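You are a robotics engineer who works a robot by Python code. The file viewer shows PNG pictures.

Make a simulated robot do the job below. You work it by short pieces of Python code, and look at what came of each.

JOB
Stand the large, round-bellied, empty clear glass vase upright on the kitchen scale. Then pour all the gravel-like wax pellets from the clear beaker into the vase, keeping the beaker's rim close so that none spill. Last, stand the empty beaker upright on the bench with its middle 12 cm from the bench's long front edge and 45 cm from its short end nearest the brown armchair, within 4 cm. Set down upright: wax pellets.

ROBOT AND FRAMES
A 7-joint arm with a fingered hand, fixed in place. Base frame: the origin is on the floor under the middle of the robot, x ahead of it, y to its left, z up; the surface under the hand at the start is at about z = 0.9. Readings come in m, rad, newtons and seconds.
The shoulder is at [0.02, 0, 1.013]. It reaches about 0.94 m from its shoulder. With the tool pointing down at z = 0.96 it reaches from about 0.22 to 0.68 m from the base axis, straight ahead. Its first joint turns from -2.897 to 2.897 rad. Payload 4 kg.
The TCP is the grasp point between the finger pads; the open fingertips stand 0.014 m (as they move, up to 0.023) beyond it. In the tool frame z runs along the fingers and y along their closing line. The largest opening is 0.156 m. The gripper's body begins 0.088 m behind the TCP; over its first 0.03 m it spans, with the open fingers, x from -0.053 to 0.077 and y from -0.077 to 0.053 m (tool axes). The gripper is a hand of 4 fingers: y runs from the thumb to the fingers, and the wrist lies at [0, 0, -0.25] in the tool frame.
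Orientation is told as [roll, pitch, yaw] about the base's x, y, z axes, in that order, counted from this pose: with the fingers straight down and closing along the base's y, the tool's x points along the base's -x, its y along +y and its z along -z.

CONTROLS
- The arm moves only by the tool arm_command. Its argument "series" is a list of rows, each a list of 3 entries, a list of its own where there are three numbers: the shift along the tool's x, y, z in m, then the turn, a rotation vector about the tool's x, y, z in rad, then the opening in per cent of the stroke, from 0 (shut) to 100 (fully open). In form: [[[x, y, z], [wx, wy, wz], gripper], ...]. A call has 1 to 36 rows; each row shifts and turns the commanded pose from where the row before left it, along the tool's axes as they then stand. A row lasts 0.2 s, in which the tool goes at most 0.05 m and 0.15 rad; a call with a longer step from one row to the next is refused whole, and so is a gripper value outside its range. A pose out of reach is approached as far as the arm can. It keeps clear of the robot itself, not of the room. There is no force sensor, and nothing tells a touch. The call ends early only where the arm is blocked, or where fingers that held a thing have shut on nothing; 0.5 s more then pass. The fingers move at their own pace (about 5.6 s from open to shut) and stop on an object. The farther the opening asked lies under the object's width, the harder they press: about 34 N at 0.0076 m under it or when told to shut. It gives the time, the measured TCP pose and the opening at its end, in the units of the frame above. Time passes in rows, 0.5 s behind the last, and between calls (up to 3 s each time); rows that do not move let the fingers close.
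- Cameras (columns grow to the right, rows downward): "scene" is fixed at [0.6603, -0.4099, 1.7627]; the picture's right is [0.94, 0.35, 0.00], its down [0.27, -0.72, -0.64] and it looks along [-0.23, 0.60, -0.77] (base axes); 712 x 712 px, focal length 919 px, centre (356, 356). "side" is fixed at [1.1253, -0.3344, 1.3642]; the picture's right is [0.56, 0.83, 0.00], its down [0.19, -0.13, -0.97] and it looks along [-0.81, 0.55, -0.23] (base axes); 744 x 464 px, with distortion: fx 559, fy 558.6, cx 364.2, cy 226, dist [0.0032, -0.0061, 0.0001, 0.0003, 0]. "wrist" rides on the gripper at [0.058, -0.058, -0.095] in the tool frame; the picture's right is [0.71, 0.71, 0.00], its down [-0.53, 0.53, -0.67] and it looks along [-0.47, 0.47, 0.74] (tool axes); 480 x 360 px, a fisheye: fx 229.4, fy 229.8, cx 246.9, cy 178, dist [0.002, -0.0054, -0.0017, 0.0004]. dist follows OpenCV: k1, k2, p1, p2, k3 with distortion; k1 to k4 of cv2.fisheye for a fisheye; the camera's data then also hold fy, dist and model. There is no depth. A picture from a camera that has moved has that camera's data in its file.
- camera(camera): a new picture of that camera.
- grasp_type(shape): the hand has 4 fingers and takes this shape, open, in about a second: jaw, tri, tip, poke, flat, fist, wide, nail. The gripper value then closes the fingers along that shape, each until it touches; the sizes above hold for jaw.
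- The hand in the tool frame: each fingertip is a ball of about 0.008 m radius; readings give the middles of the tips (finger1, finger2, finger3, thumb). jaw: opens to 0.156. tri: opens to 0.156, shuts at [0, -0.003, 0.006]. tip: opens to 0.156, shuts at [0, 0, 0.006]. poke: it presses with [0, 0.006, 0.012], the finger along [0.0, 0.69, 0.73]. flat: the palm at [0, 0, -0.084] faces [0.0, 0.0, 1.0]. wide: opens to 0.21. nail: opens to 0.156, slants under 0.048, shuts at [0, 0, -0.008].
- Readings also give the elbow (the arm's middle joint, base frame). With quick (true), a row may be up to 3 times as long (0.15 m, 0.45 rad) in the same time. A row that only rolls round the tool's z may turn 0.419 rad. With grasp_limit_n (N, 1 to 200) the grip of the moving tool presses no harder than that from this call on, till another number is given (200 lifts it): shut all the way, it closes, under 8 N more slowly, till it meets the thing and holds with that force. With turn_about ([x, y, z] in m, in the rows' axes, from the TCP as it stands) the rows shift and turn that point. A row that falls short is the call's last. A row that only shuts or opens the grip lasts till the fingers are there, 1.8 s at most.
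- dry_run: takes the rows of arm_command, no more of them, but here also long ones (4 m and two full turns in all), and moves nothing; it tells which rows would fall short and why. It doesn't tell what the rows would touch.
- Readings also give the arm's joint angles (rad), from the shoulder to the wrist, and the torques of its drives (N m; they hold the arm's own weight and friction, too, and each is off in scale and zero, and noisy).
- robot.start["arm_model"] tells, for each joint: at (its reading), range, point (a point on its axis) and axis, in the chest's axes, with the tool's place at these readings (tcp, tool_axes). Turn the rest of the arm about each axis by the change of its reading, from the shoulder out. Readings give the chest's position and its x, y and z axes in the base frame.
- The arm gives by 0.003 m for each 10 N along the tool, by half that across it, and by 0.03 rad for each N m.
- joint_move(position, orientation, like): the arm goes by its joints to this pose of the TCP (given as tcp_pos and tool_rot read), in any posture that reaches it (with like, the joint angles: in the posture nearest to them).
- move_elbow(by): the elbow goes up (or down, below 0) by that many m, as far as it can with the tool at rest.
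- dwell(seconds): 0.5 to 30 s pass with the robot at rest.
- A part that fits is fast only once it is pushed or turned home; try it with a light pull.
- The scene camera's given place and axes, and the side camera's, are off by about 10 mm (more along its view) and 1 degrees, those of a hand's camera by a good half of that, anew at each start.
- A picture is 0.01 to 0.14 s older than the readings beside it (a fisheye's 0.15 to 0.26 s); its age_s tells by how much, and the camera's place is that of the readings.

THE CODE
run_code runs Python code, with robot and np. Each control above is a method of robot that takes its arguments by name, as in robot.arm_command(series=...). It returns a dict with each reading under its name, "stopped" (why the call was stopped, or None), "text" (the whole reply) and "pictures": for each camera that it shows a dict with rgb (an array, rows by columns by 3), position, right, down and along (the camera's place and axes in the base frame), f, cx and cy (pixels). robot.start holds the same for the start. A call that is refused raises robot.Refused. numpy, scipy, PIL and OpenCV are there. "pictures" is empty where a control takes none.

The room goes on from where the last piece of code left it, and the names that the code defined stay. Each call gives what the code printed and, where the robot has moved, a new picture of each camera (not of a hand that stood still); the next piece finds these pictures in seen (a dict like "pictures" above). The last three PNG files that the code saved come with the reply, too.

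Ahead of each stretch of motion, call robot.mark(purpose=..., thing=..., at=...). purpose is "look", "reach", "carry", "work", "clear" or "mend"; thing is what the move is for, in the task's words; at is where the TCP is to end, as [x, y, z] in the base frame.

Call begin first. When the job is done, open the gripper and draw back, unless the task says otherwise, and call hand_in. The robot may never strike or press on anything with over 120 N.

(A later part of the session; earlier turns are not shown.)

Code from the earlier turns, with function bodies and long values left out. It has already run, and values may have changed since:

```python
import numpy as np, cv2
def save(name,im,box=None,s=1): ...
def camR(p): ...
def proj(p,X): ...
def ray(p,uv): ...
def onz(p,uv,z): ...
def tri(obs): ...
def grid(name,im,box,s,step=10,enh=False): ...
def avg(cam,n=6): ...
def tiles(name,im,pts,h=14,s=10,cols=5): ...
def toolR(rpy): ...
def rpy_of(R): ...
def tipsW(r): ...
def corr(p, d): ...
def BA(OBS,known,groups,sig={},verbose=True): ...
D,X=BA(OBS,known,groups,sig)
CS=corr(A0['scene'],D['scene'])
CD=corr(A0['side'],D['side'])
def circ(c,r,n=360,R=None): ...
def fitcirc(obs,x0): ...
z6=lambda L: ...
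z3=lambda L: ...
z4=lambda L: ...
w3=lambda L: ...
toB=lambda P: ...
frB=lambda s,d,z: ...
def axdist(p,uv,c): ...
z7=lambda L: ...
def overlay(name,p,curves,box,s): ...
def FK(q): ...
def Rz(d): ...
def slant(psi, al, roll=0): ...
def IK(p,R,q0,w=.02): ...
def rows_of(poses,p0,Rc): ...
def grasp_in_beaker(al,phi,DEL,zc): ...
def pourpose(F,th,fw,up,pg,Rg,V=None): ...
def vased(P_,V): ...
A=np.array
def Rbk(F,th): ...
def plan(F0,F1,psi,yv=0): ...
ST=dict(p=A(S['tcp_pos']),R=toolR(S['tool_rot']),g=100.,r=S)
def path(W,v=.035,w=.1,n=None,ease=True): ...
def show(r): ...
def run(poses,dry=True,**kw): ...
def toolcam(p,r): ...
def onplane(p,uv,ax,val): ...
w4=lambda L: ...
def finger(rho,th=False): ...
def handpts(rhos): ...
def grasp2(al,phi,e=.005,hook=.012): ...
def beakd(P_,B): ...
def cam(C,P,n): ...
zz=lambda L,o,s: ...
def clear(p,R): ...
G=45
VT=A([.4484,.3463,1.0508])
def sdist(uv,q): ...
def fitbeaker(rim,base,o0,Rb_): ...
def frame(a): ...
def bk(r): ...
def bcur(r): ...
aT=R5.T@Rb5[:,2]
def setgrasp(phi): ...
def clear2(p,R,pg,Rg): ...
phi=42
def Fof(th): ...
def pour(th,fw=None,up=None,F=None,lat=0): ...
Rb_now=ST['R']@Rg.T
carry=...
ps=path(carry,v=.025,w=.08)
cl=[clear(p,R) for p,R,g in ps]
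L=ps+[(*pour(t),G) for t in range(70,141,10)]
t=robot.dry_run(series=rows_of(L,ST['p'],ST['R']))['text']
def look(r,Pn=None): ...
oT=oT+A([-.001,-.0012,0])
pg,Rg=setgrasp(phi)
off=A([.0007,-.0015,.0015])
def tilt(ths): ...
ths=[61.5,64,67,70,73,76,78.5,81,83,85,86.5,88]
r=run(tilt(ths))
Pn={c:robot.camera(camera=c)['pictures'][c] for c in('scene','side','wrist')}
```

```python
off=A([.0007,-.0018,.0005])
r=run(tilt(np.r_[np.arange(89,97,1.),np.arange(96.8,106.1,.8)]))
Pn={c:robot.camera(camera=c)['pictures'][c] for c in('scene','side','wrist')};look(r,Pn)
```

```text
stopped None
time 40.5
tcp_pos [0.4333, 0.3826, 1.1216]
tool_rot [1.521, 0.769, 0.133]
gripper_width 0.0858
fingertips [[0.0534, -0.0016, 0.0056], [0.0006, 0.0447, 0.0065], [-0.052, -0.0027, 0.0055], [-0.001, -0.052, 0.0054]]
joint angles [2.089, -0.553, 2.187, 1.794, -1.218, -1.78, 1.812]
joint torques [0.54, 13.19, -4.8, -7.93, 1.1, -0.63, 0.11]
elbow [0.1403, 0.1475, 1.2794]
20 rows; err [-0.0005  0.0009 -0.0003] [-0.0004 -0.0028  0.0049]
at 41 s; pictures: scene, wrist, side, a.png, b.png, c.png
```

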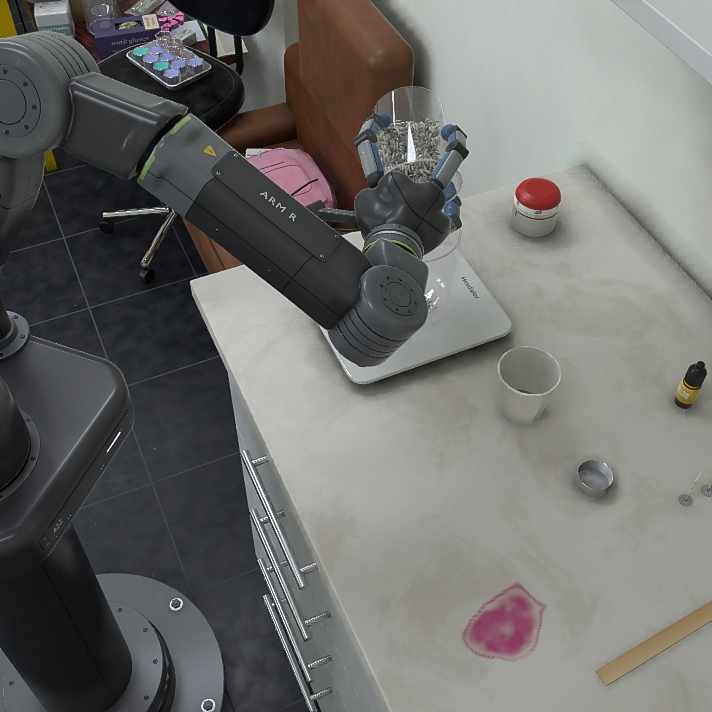

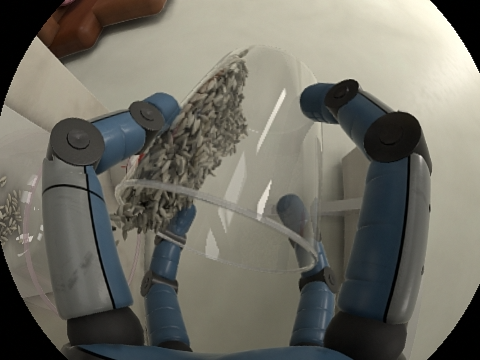

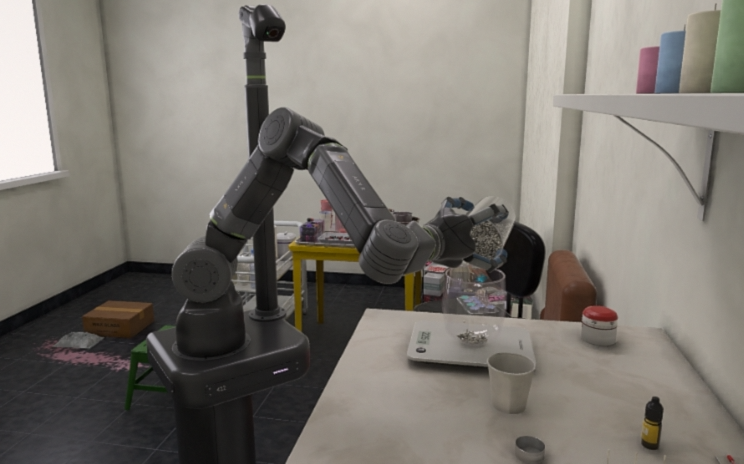

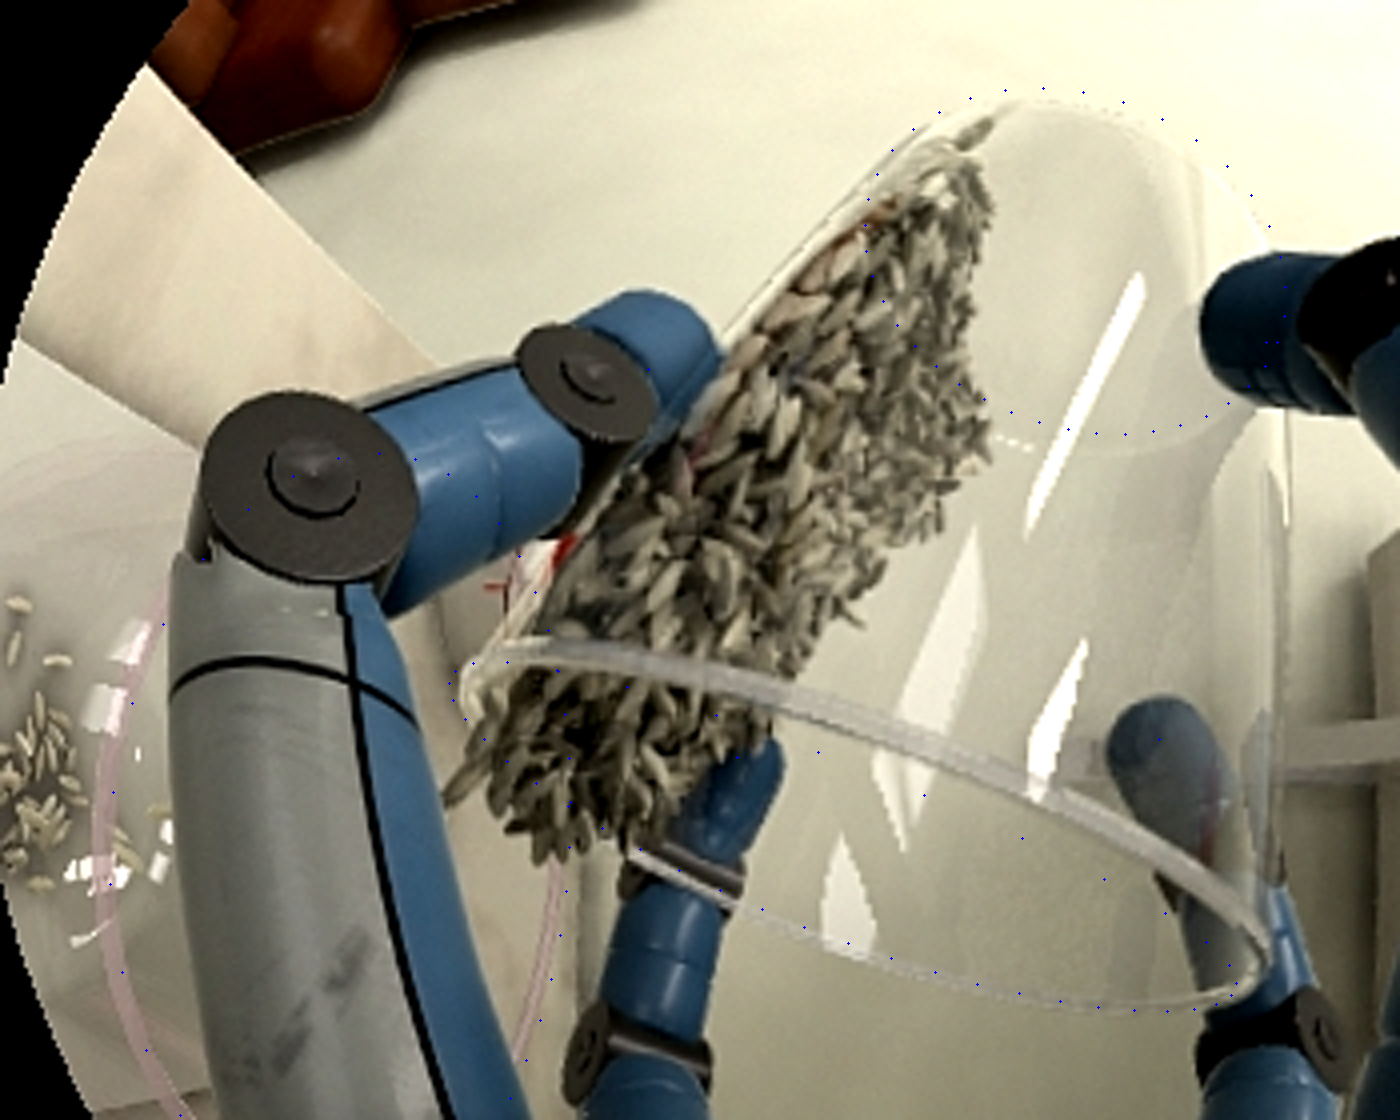

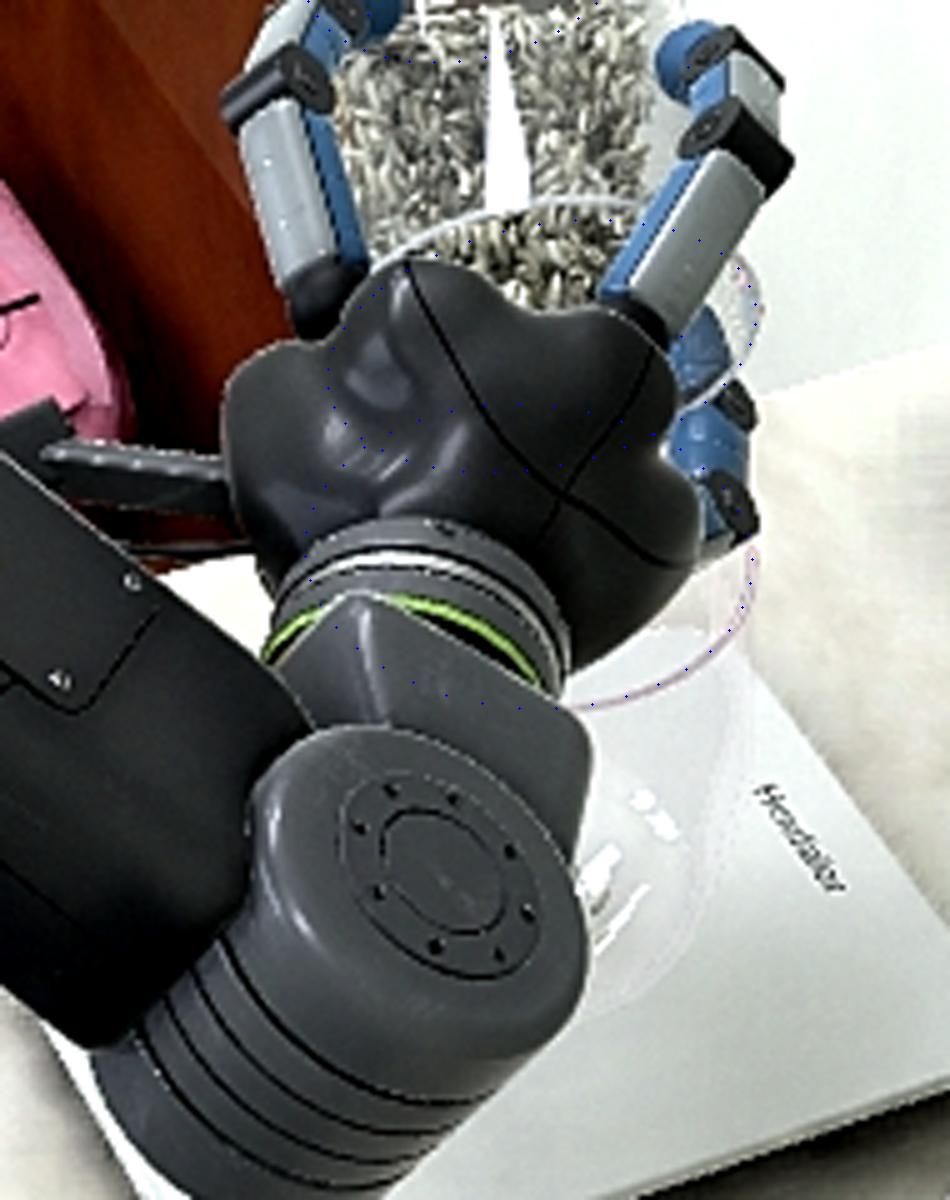

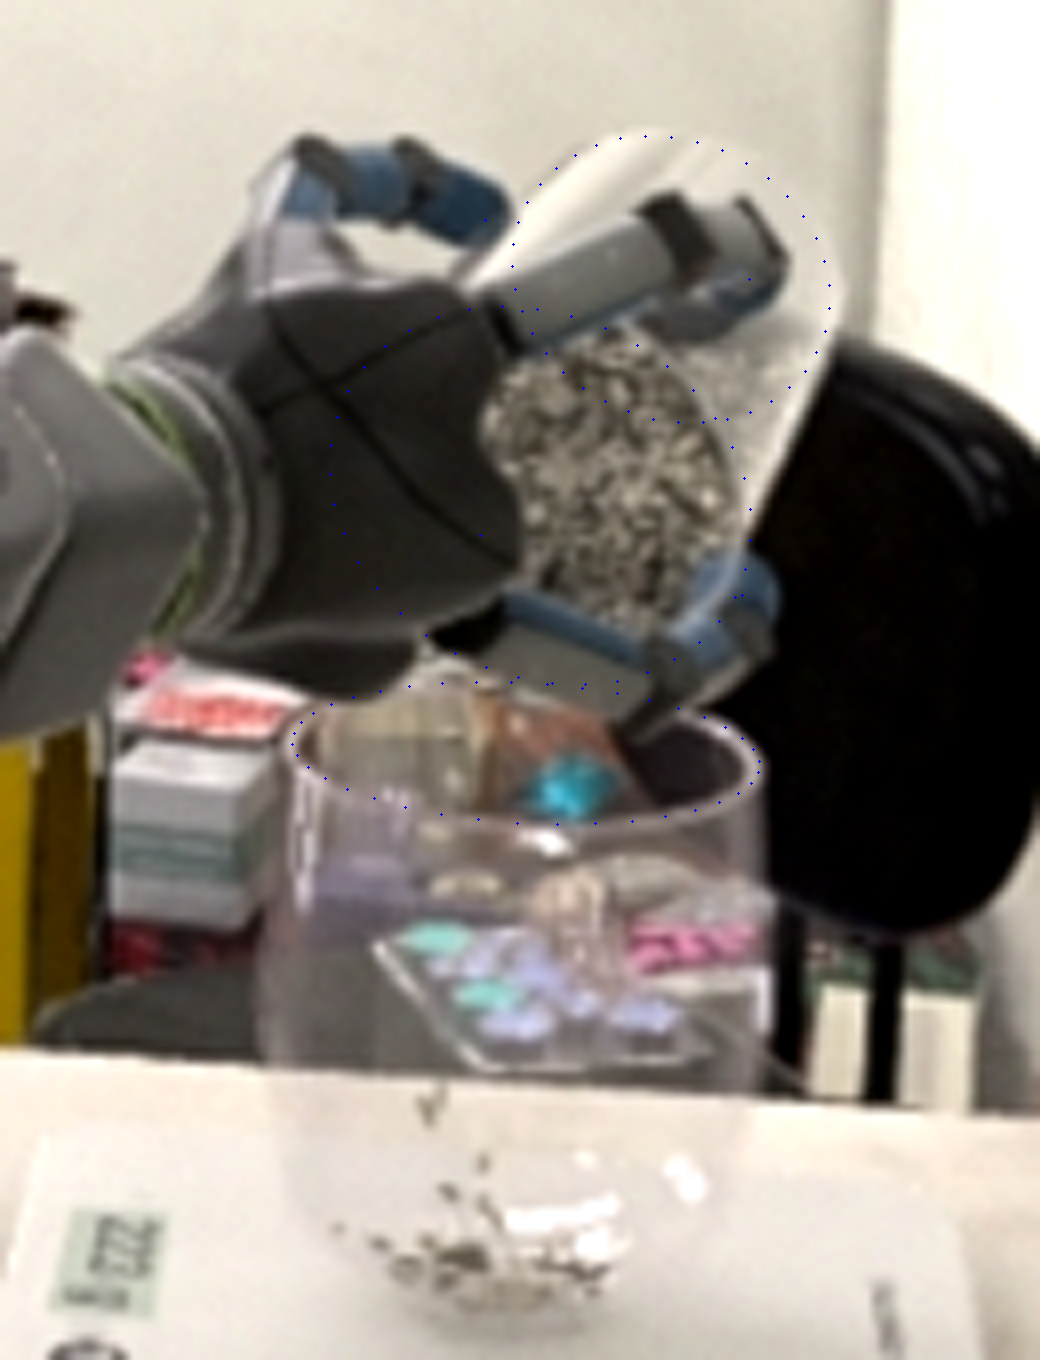

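```python
r=run(tilt(np.arange(106.3,111.1,.3)))
Pn={c:robot.camera(camera=c)['pictures'][c] for c in('scene','side','wrist')};look(r,Pn)
```

```text
stopped None
time 47.5
tcp_pos [0.4368, 0.3786, 1.1246]
tool_rot [1.639, 0.801, 0.188]
gripper_width 0.0858
fingertips [[0.0534, -0.0016, 0.0056], [0.0006, 0.0447, 0.0065], [-0.052, -0.0027, 0.0055], [-0.001, -0.052, 0.0054]]
joint angles [2.114, -0.559, 2.218, 1.834, -1.141, -1.808, 1.81]
joint torques [-0.62, 13.35, -4.61, -7.4, 1.17, -0.51, 0.06]
elbow [0.1435, 0.1474, 1.2776]
16 rows; err [-0.0007  0.0021 -0.0002] [-0.0035 -0.0001 -0.0003]
at 48 s; pictures: scene, wrist, side, a.png, b.png, c.png
```

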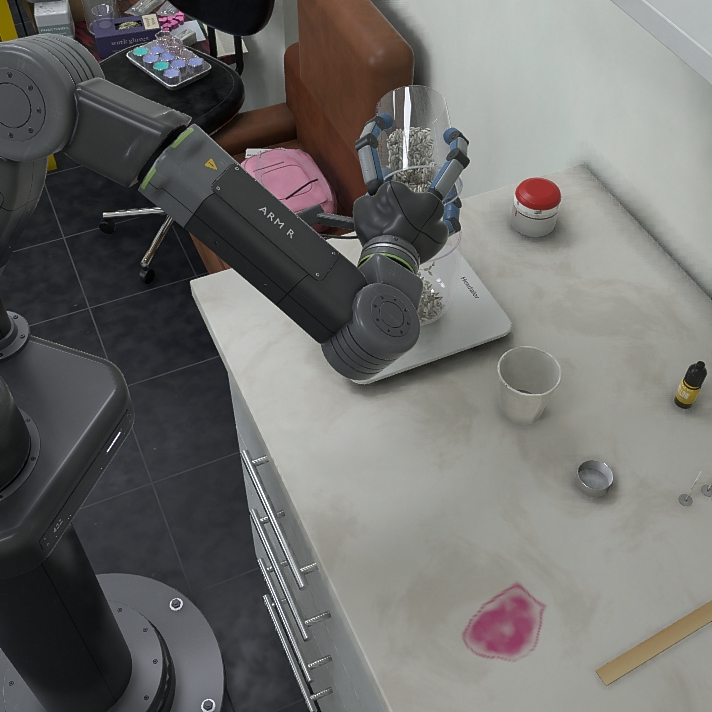

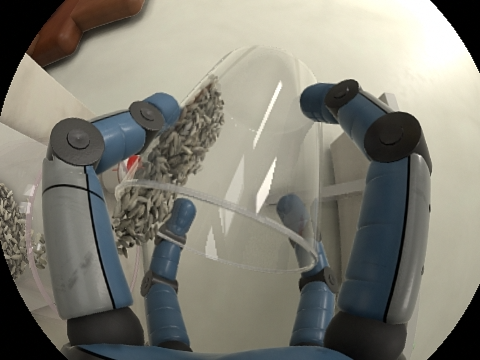

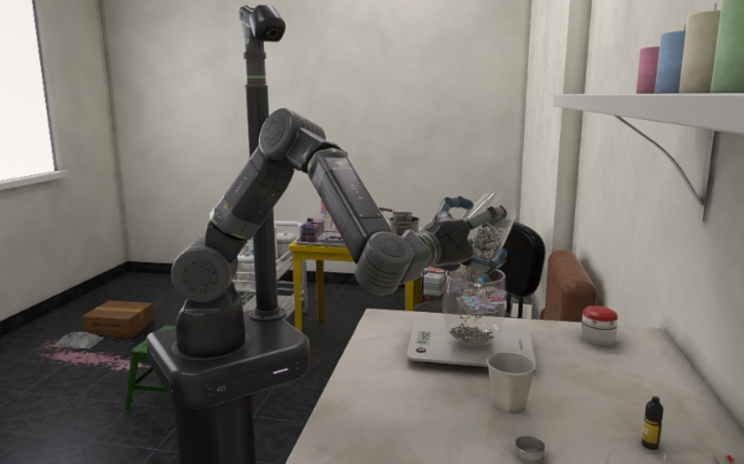

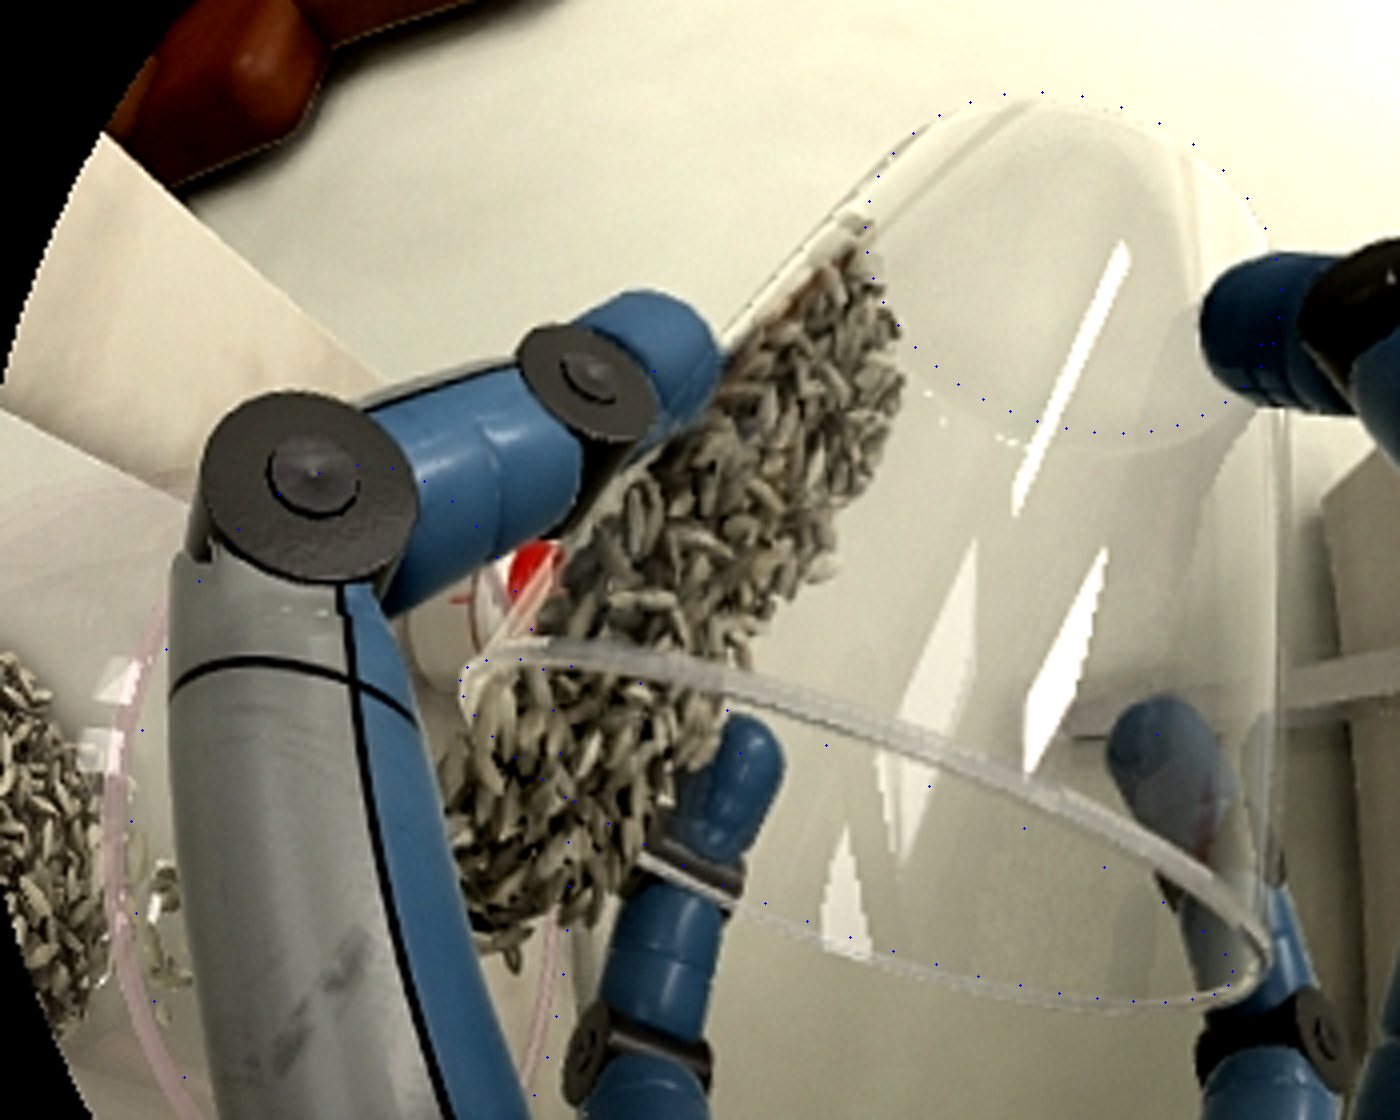

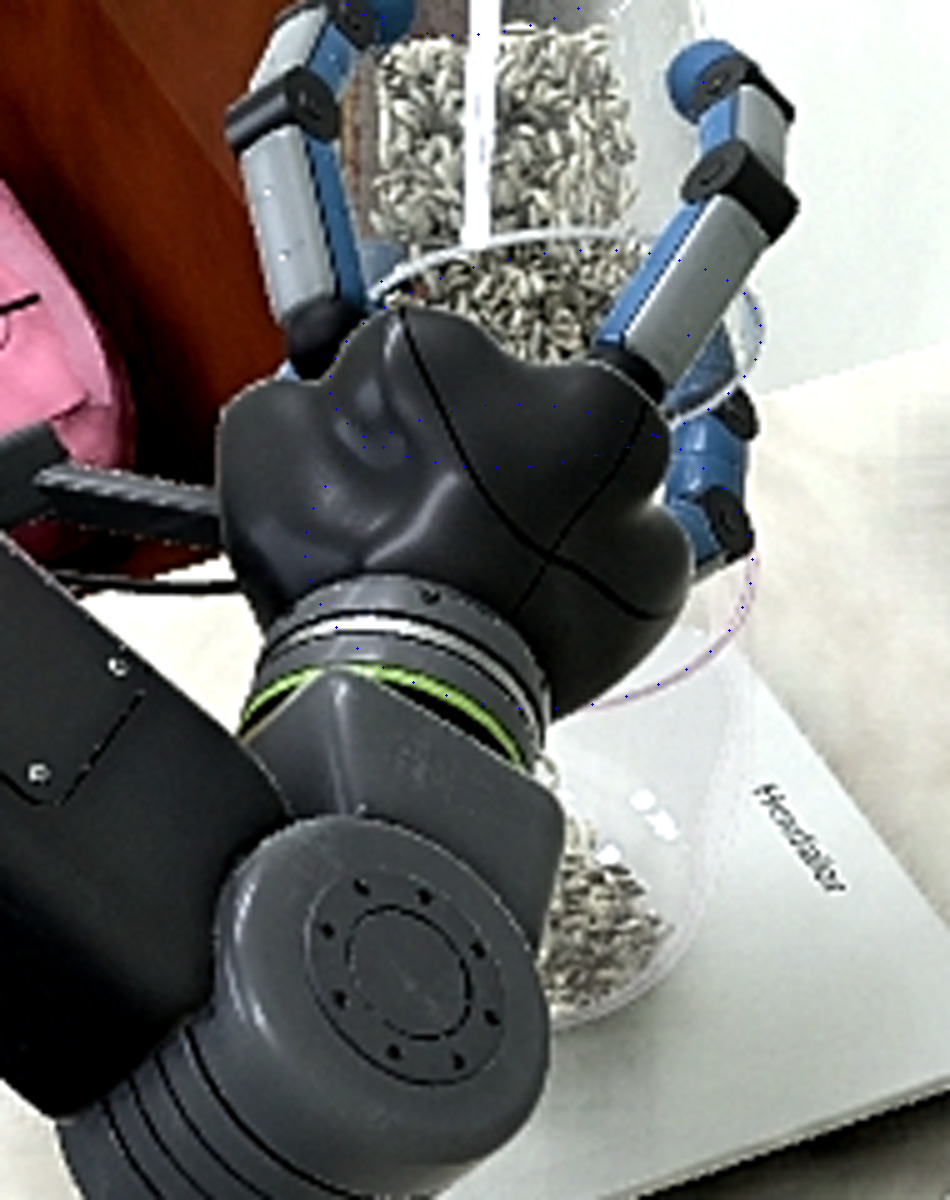

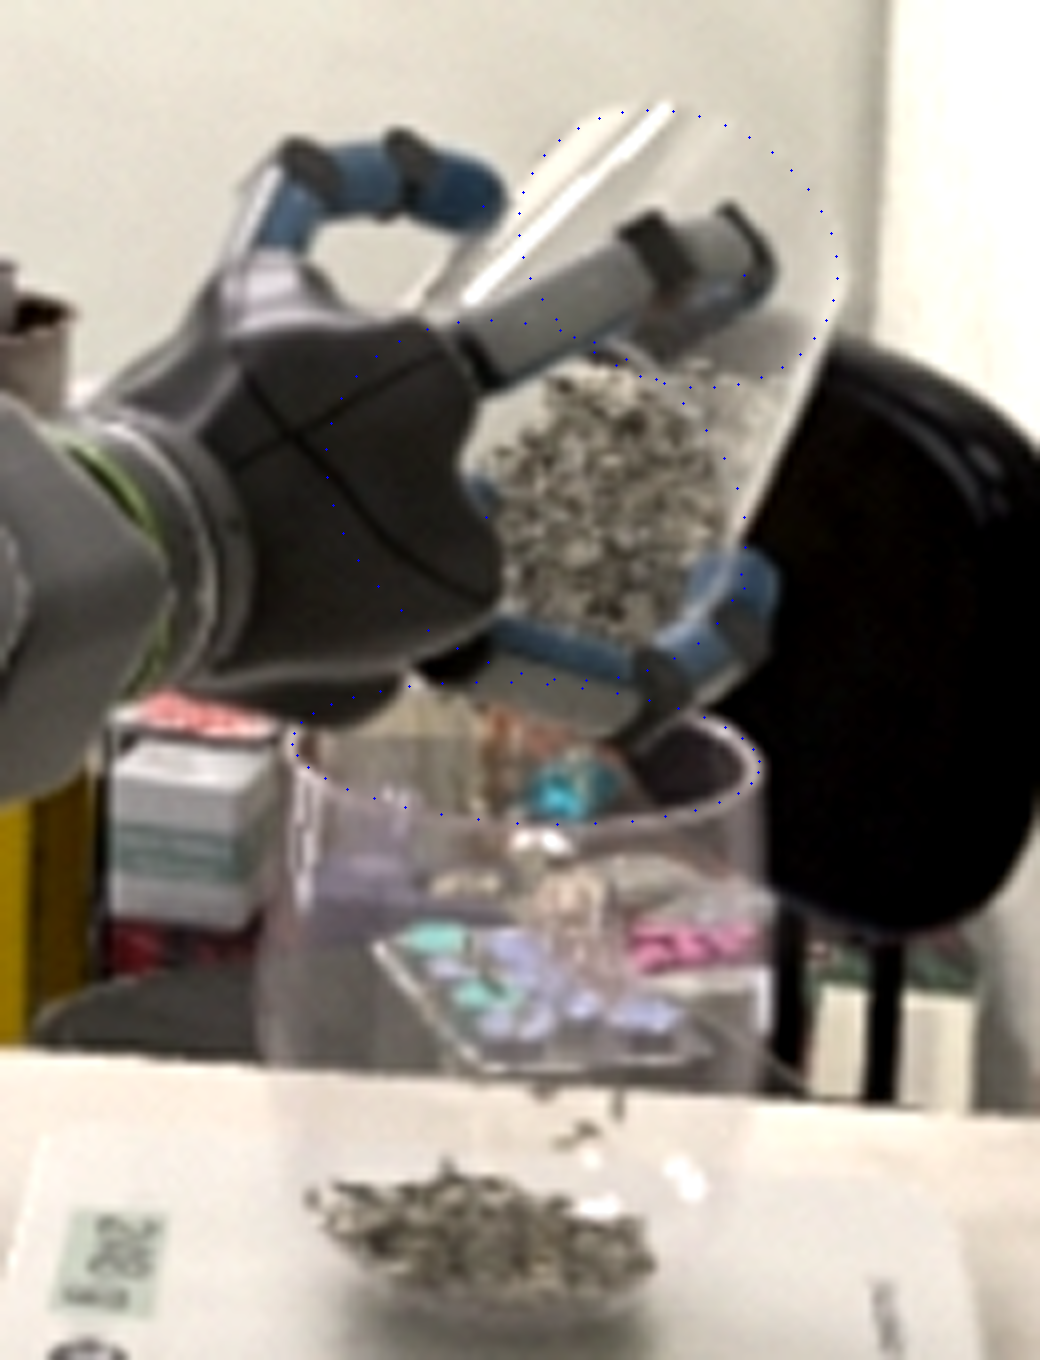

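```python
ths=np.r_[np.arange(111.5,116.1,.5),np.arange(117,123.1,1.)]
print([clear(*pour(t))[0] for t in ths])
r=run(tilt(ths))
Pn={c:robot.camera(camera=c)['pictures'][c] for c in('scene','side','wrist')};look(r,Pn)
```

```text
[0.0095, 0.0094, 0.0093, 0.0093, 0.0092, 0.0092, 0.0091, 0.0091, 0.009, 0.009, 0.0089, 0.0088, 0.0087, 0.0086, 0.0087, 0.0088, 0.0089]
stopped None
time 55.0
tcp_pos [0.4448, 0.3639, 1.1363]
tool_rot [1.959, 0.83, 0.372]
gripper_width 0.0858
fingertips [[0.0534, -0.0016, 0.0056], [0.0006, 0.0447, 0.0065], [-0.052, -0.0027, 0.0055], [-0.001, -0.052, 0.0054]]
joint angles [2.201, -0.572, 2.328, 1.899, -0.965, -1.894, 1.806]
joint torques [0.7, 12.96, -3.85, -7.39, 1.0, -0.62, 0.14]
elbow [0.156, 0.1428, 1.27]
17 rows; err [-0.0009  0.0014  0.001 ] [ 0.0066 -0.0037  0.0041]
at 55 s; pictures: scene, wrist, side, a.png, b.png, c.png
```

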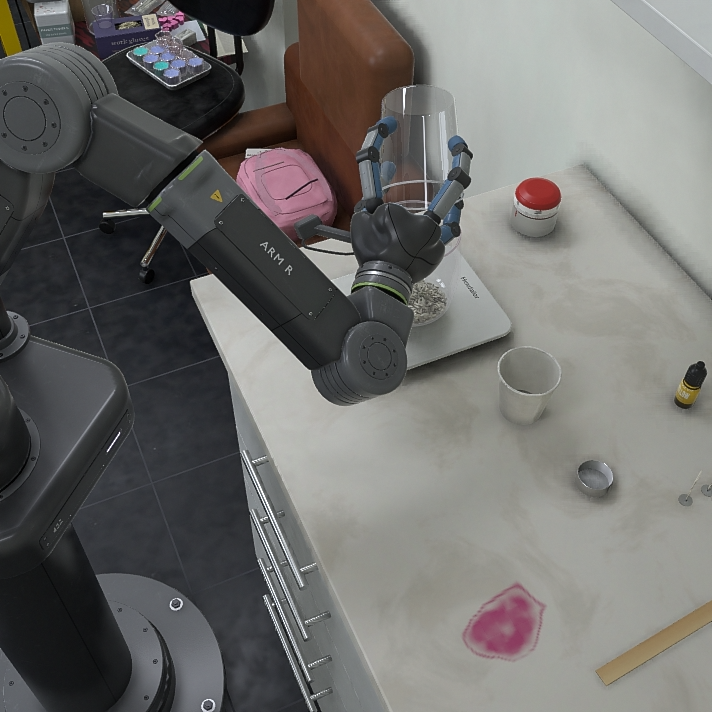

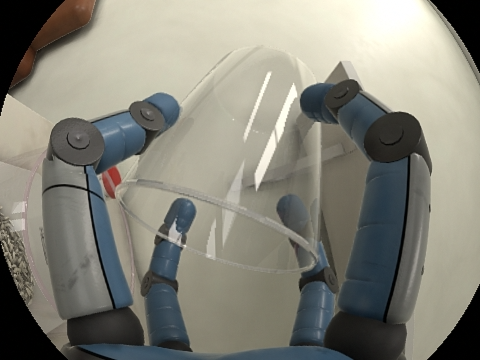

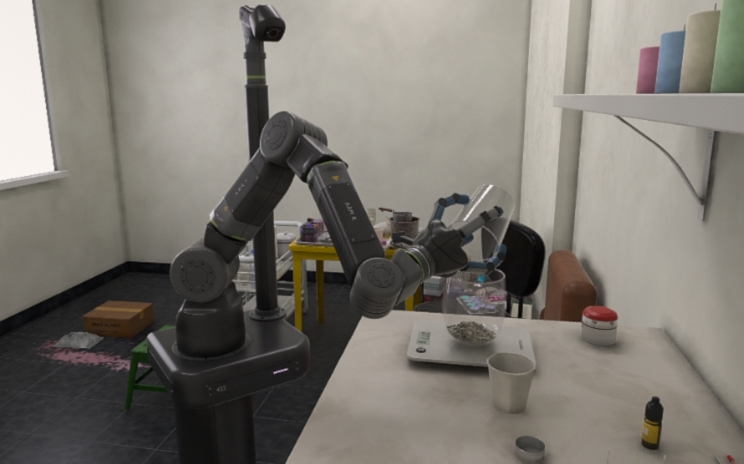

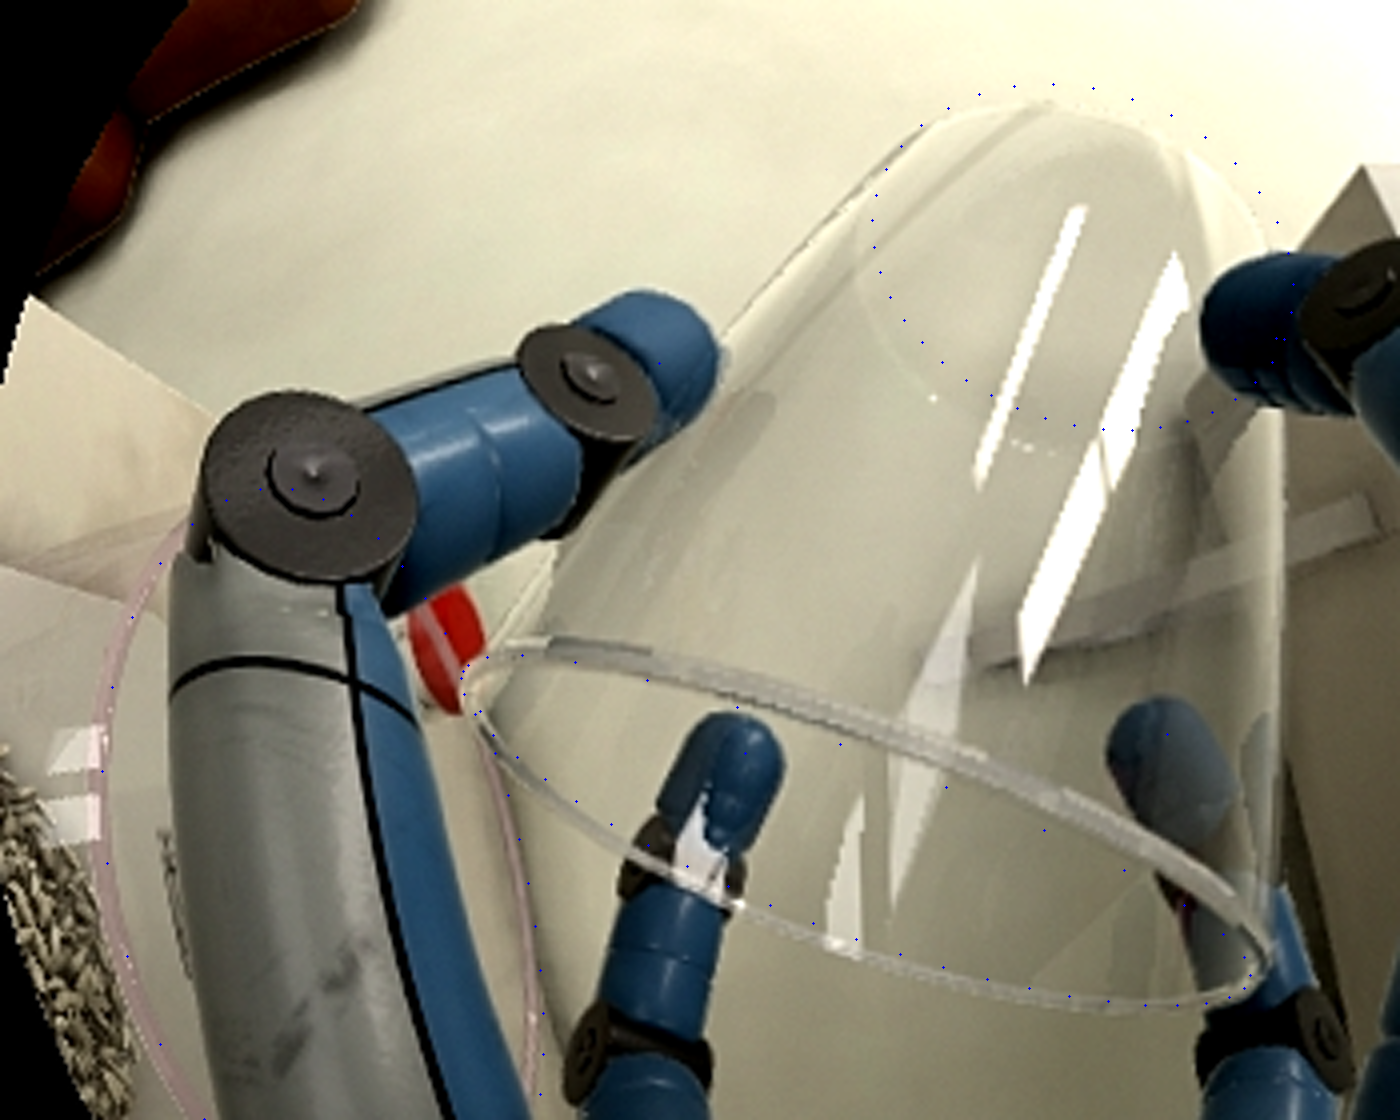

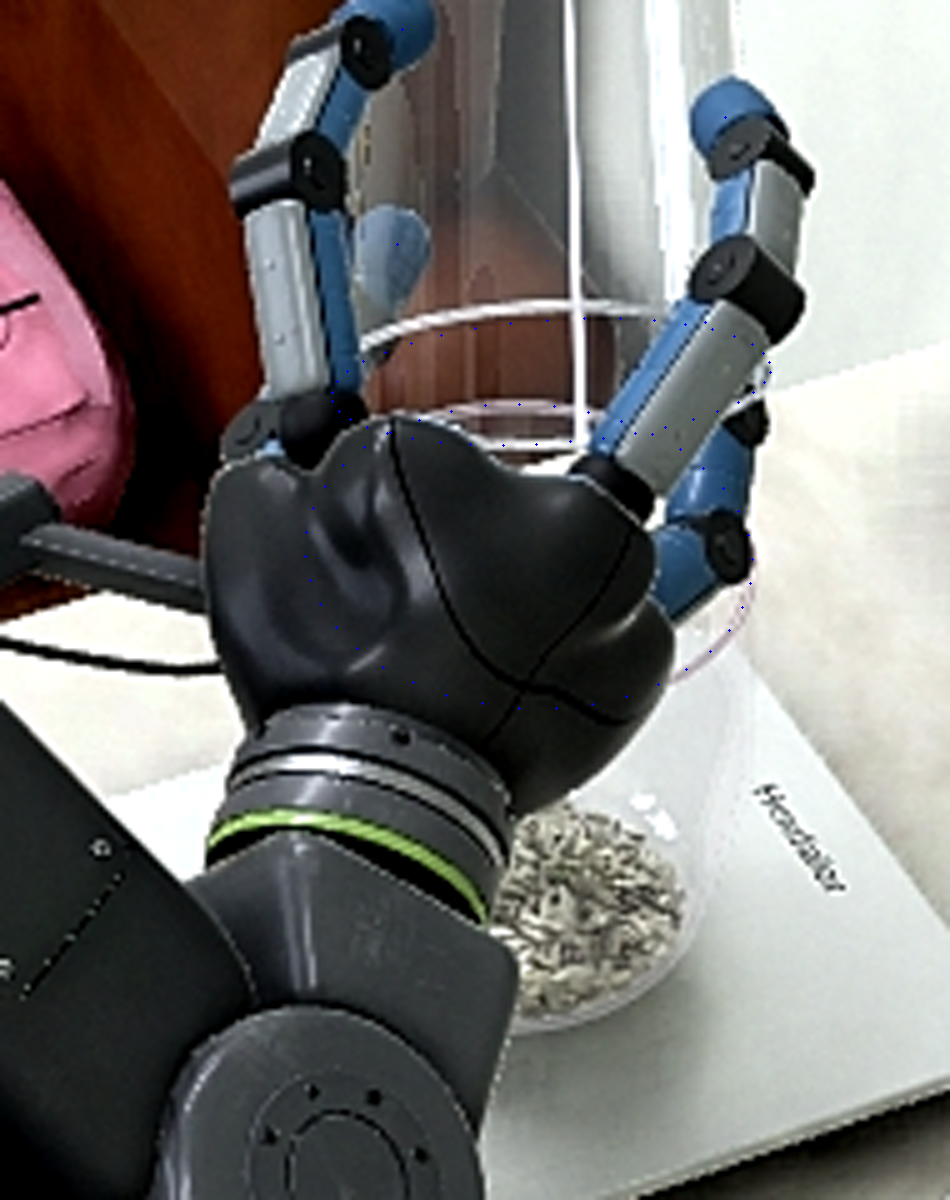

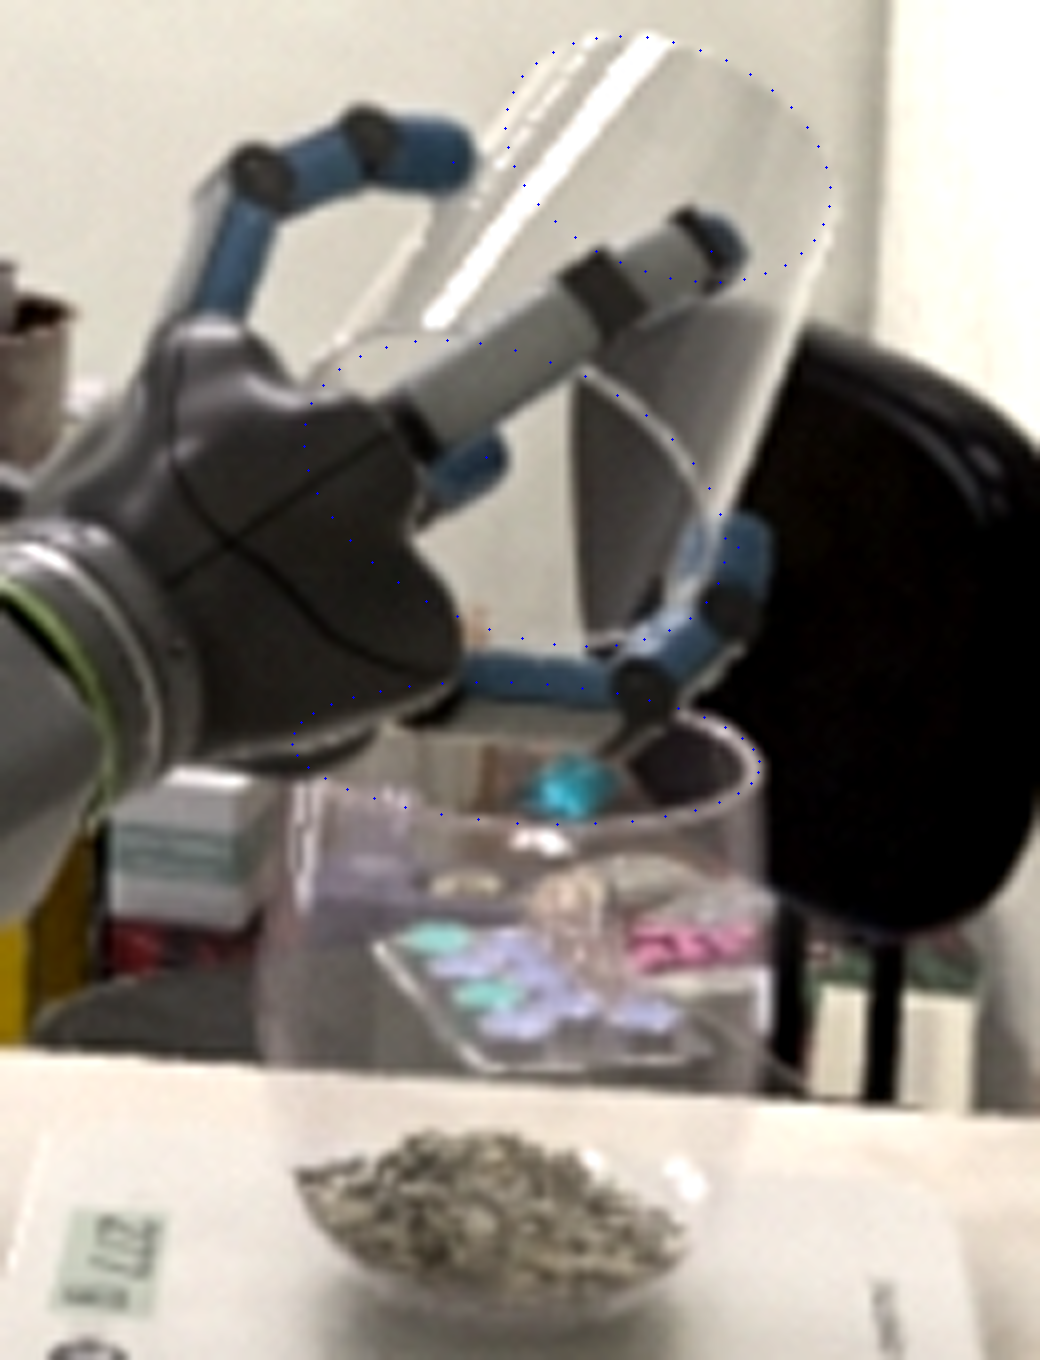

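```python
r7=dict(r);CW7=corr(Pn['wrist'],D['wrist'])
o_,R_=bk(r7)
o7,Rb7=fitbeaker([(CW7,zz([(468,690),(560,650),(750,688),(950,757),(1150,855),(1265,955),(1150,1006),(950,975),(740,905),(560,805)],(0,20),4)),(CS,zz([(375,338),(480,310),(600,305),(660,310),(520,445)],(310,120),5)),(CD,zz([(590,377),(660,432),(705,505),(600,638),(340,362)],(410,180),8))],
 [(CW7,zz([(1035,102),(940,124),(858,240),(933,398),(1040,448),(1220,185)],(0,20),4)),(CD,zz([(620,33),(540,62),(800,120)],(410,180),8))],o_,R_)
R7=toolR(r7['tool_rot']);print(oT,aT);oT=R7.T@(o7-A(r7['tcp_pos']));aT=R7.T@Rb7[:,2];print(oT,aT,np.degrees(np.arccos(-aT[2])))
pg,Rg=setgrasp(phi)
TG=frB(.45,.12,.9025)
Fp=-32
pT=TG+[0,0,.1085]+Rz(Fp)@pg;RT=Rz(Fp)@Rg;print(TG,pT)
back=[(A([.452,.345,1.172]),Rbk(-60,100)@Rg,G),(A([.495,.25,1.165]),Rbk(-45,52)@Rg,G),(A([.55,.11,1.085]),Rbk(-34,10)@Rg,G),(pT+[0,0,.045],RT,G),(pT+[0,0,.012],RT,G)]
ps=path(back,v=.03,w=.105)
cl=[clear(p,R) for p,R,g in ps]
for (p,R,g),c in zip(ps,cl):print(p.round(3),c,toB(p-.25*R[:,2]).round(3))
rows=rows_of(ps,ST['p'],ST['R']);print(len(rows),max(np.linalg.norm(x[1]) for x in rows),max(np.linalg.norm(x[0]) for x in rows))
print(robot.dry_run(series=rows)['text'])
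```

```text
[-0.2 -0.1  0.3  0.5  1.   0.8 -0.2  0.1 -0.  -0.2 -0.6 -0.8 -0.7 -0.8
  0.7  0.6  0.6  0.8  1.   0.8  0.3  0.1 -0.4 -1.2 -1.1  0.8 -0.9 -1.4
  0.9]
[-0.0164442  -0.00506136 -0.03623964] [-0.43368175  0.00290666 -0.90106143]
[-0.01481291 -0.0039291  -0.03685193] [-0.38930414  0.00594266 -0.9210901 ] 22.914028827232315
[0.56555087 0.07215476 0.9025    ] [0.56506767 0.0763509  0.97131268]
[0.446 0.362 1.139] (0.0133, 0.0381, 120) [0.347 0.083 1.082]
[0.446 0.36  1.145] (0.0223, 0.0445, 117) [0.354 0.085 1.1  ]
[0.447 0.357 1.155] (0.0364, 0.0533, 113) [0.363 0.089 1.126]
[0.449 0.352 1.166] (0.0514, 0.0624, 107) [0.375 0.094 1.16 ]
[0.451 0.346 1.172] (0.0611, 0.0656, 101) [0.385 0.099 1.189]
[0.454 0.34  1.172] (0.0657, 0.0662, 96) [0.394 0.104 1.213]
[0.458 0.331 1.172] (0.0685, 0.0695, 90) [0.401 0.109 1.235]
[0.462 0.322 1.171] (0.0692, 0.0725, 84) [0.408 0.114 1.257]
[0.467 0.311 1.171] (0.0687, 0.0693, 79) [0.413 0.117 1.278]
[0.473 0.299 1.17 ] (0.0713, 0.0643, 73) [0.417 0.121 1.298]
[0.479 0.286 1.169] (0.0776, 0.0552, 67) [0.419 0.123 1.317]
[0.485 0.272 1.167] (0.0875, 0.0461, 61) [0.419 0.124 1.334]
[0.491 0.258 1.166] (0.1003, 0.0439, 55) [0.418 0.123 1.349]
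[0.498 0.244 1.164] (0.1151, 0.0503, 50) [0.415 0.121 1.362]
[0.505 0.226 1.159] (0.1201, 0.0599, 44) [0.414 0.117 1.37 ]
[0.513 0.206 1.151] (0.1233, 0.0678, 38) [0.413 0.11  1.373]
[0.521 0.185 1.141] (0.1243, 0.0773, 32) [0.412 0.101 1.37 ]
[0.529 0.163 1.128] (0.129, 0.0946, 26) [0.412 0.091 1.363]
[0.537 0.142 1.114] (0.1356, 0.1178, 20) [0.41  0.079 1.352]
[0.545 0.123 1.098] (0.1402, 0.141, 14) [0.407 0.068 1.337]
[0.551 0.107 1.081] (0.1467, 0.1617, 9) [0.403 0.057 1.319]
[0.559 0.09  1.057] (0.1552, 0.184, 4) [0.402 0.046 1.291]
[0.564 0.078 1.028] (0.1593, 0.1972, 1) [0.402 0.038 1.259]
[0.565 0.076 1.006] (0.1581, 0.1969, 0) [0.4   0.037 1.236]
[0.565 0.076 0.991] (0.1568, 0.1957, 0) [0.401 0.037 1.221]
[0.565 0.076 0.983] (0.1561, 0.195, 0) [0.401 0.037 1.214]
26 0.1079321972890047 0.03220425248728926
every row is in reach
fingertips at the last pose, as now bent (base frame): [[0.519, 0.063, 0.956], [0.554, 0.122, 0.977], [0.614, 0.089, 0.997], [0.581, 0.029, 0.976]]
at 55 s; pictures: scene, wrist, side
```

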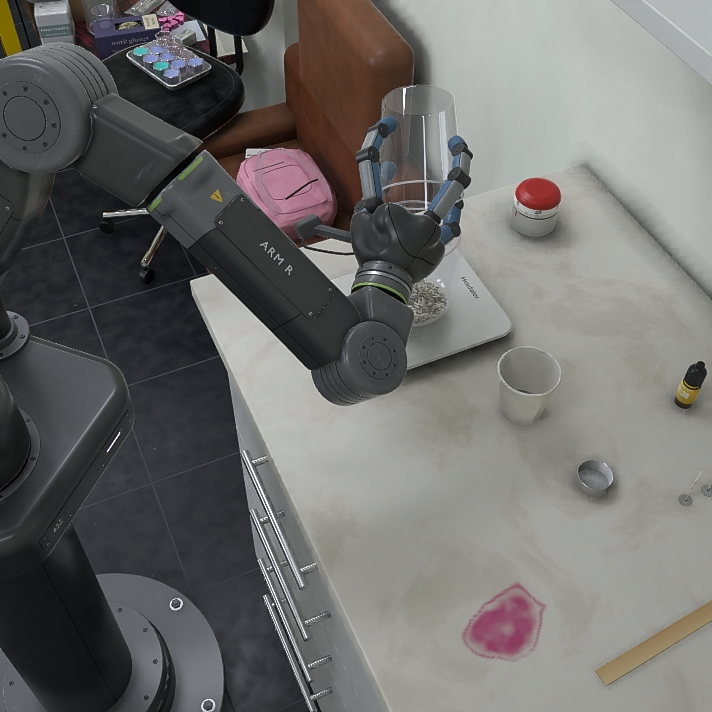

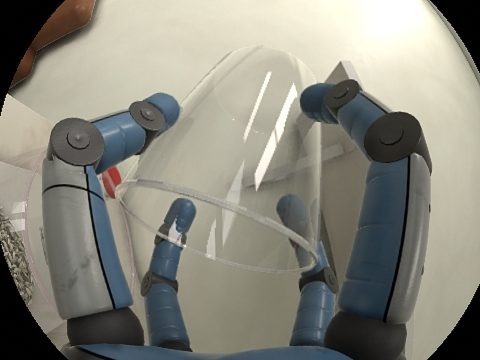

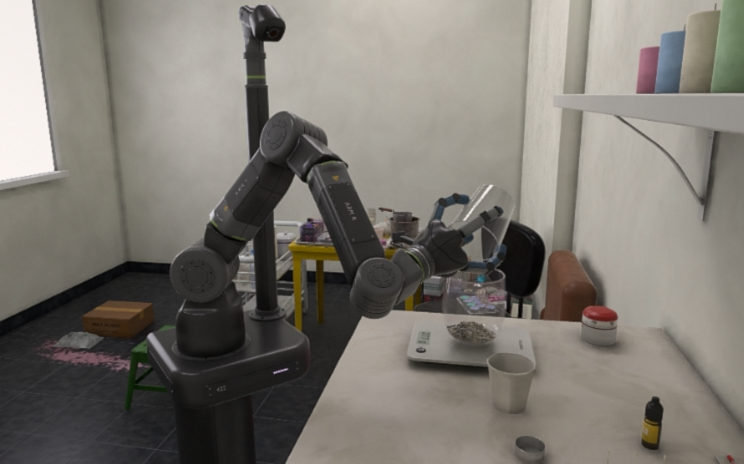

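```python
robot.mark(purpose='carry',thing='empty clear beaker',at=[float(x) for x in pT])
r=run(ps)
Pn={c:robot.camera(camera=c)['pictures'][c] for c in('scene','side','wrist')}
cur=bcur(r)
overlay('a.png',corr(Pn['wrist'],D['wrist']),cur,(0,20,350,300),4)
overlay('b.png',cam(CS,Pn,'scene'),cur,(350,400,520,570),7)
overlay('c.png',cam(CD,Pn,'side'),cur,(330,310,460,464),8)
```

```text
stopped None
time 60.6
tcp_pos [0.5637, 0.0789, 0.9828]
tool_rot [0.009, -0.401, 0.284]
gripper_width 0.0857
fingertips [[0.0534, -0.0016, 0.0056], [0.0006, 0.0447, 0.0065], [-0.052, -0.0027, 0.0055], [-0.001, -0.052, 0.0054]]
joint angles [1.974, -0.599, 1.749, 1.77, -2.236, -1.007, 0.796]
joint torques [-0.52, 9.33, -6.84, -7.98, 0.34, 0.33, 0.04]
elbow [0.1273, 0.1623, 1.2808]
26 rows; err [-0.0014  0.0025 -0.0005] [ 0.0026 -0.0004  0.0057]
at 61 s; pictures: scene, wrist, side, a.png, b.png, c.png
```

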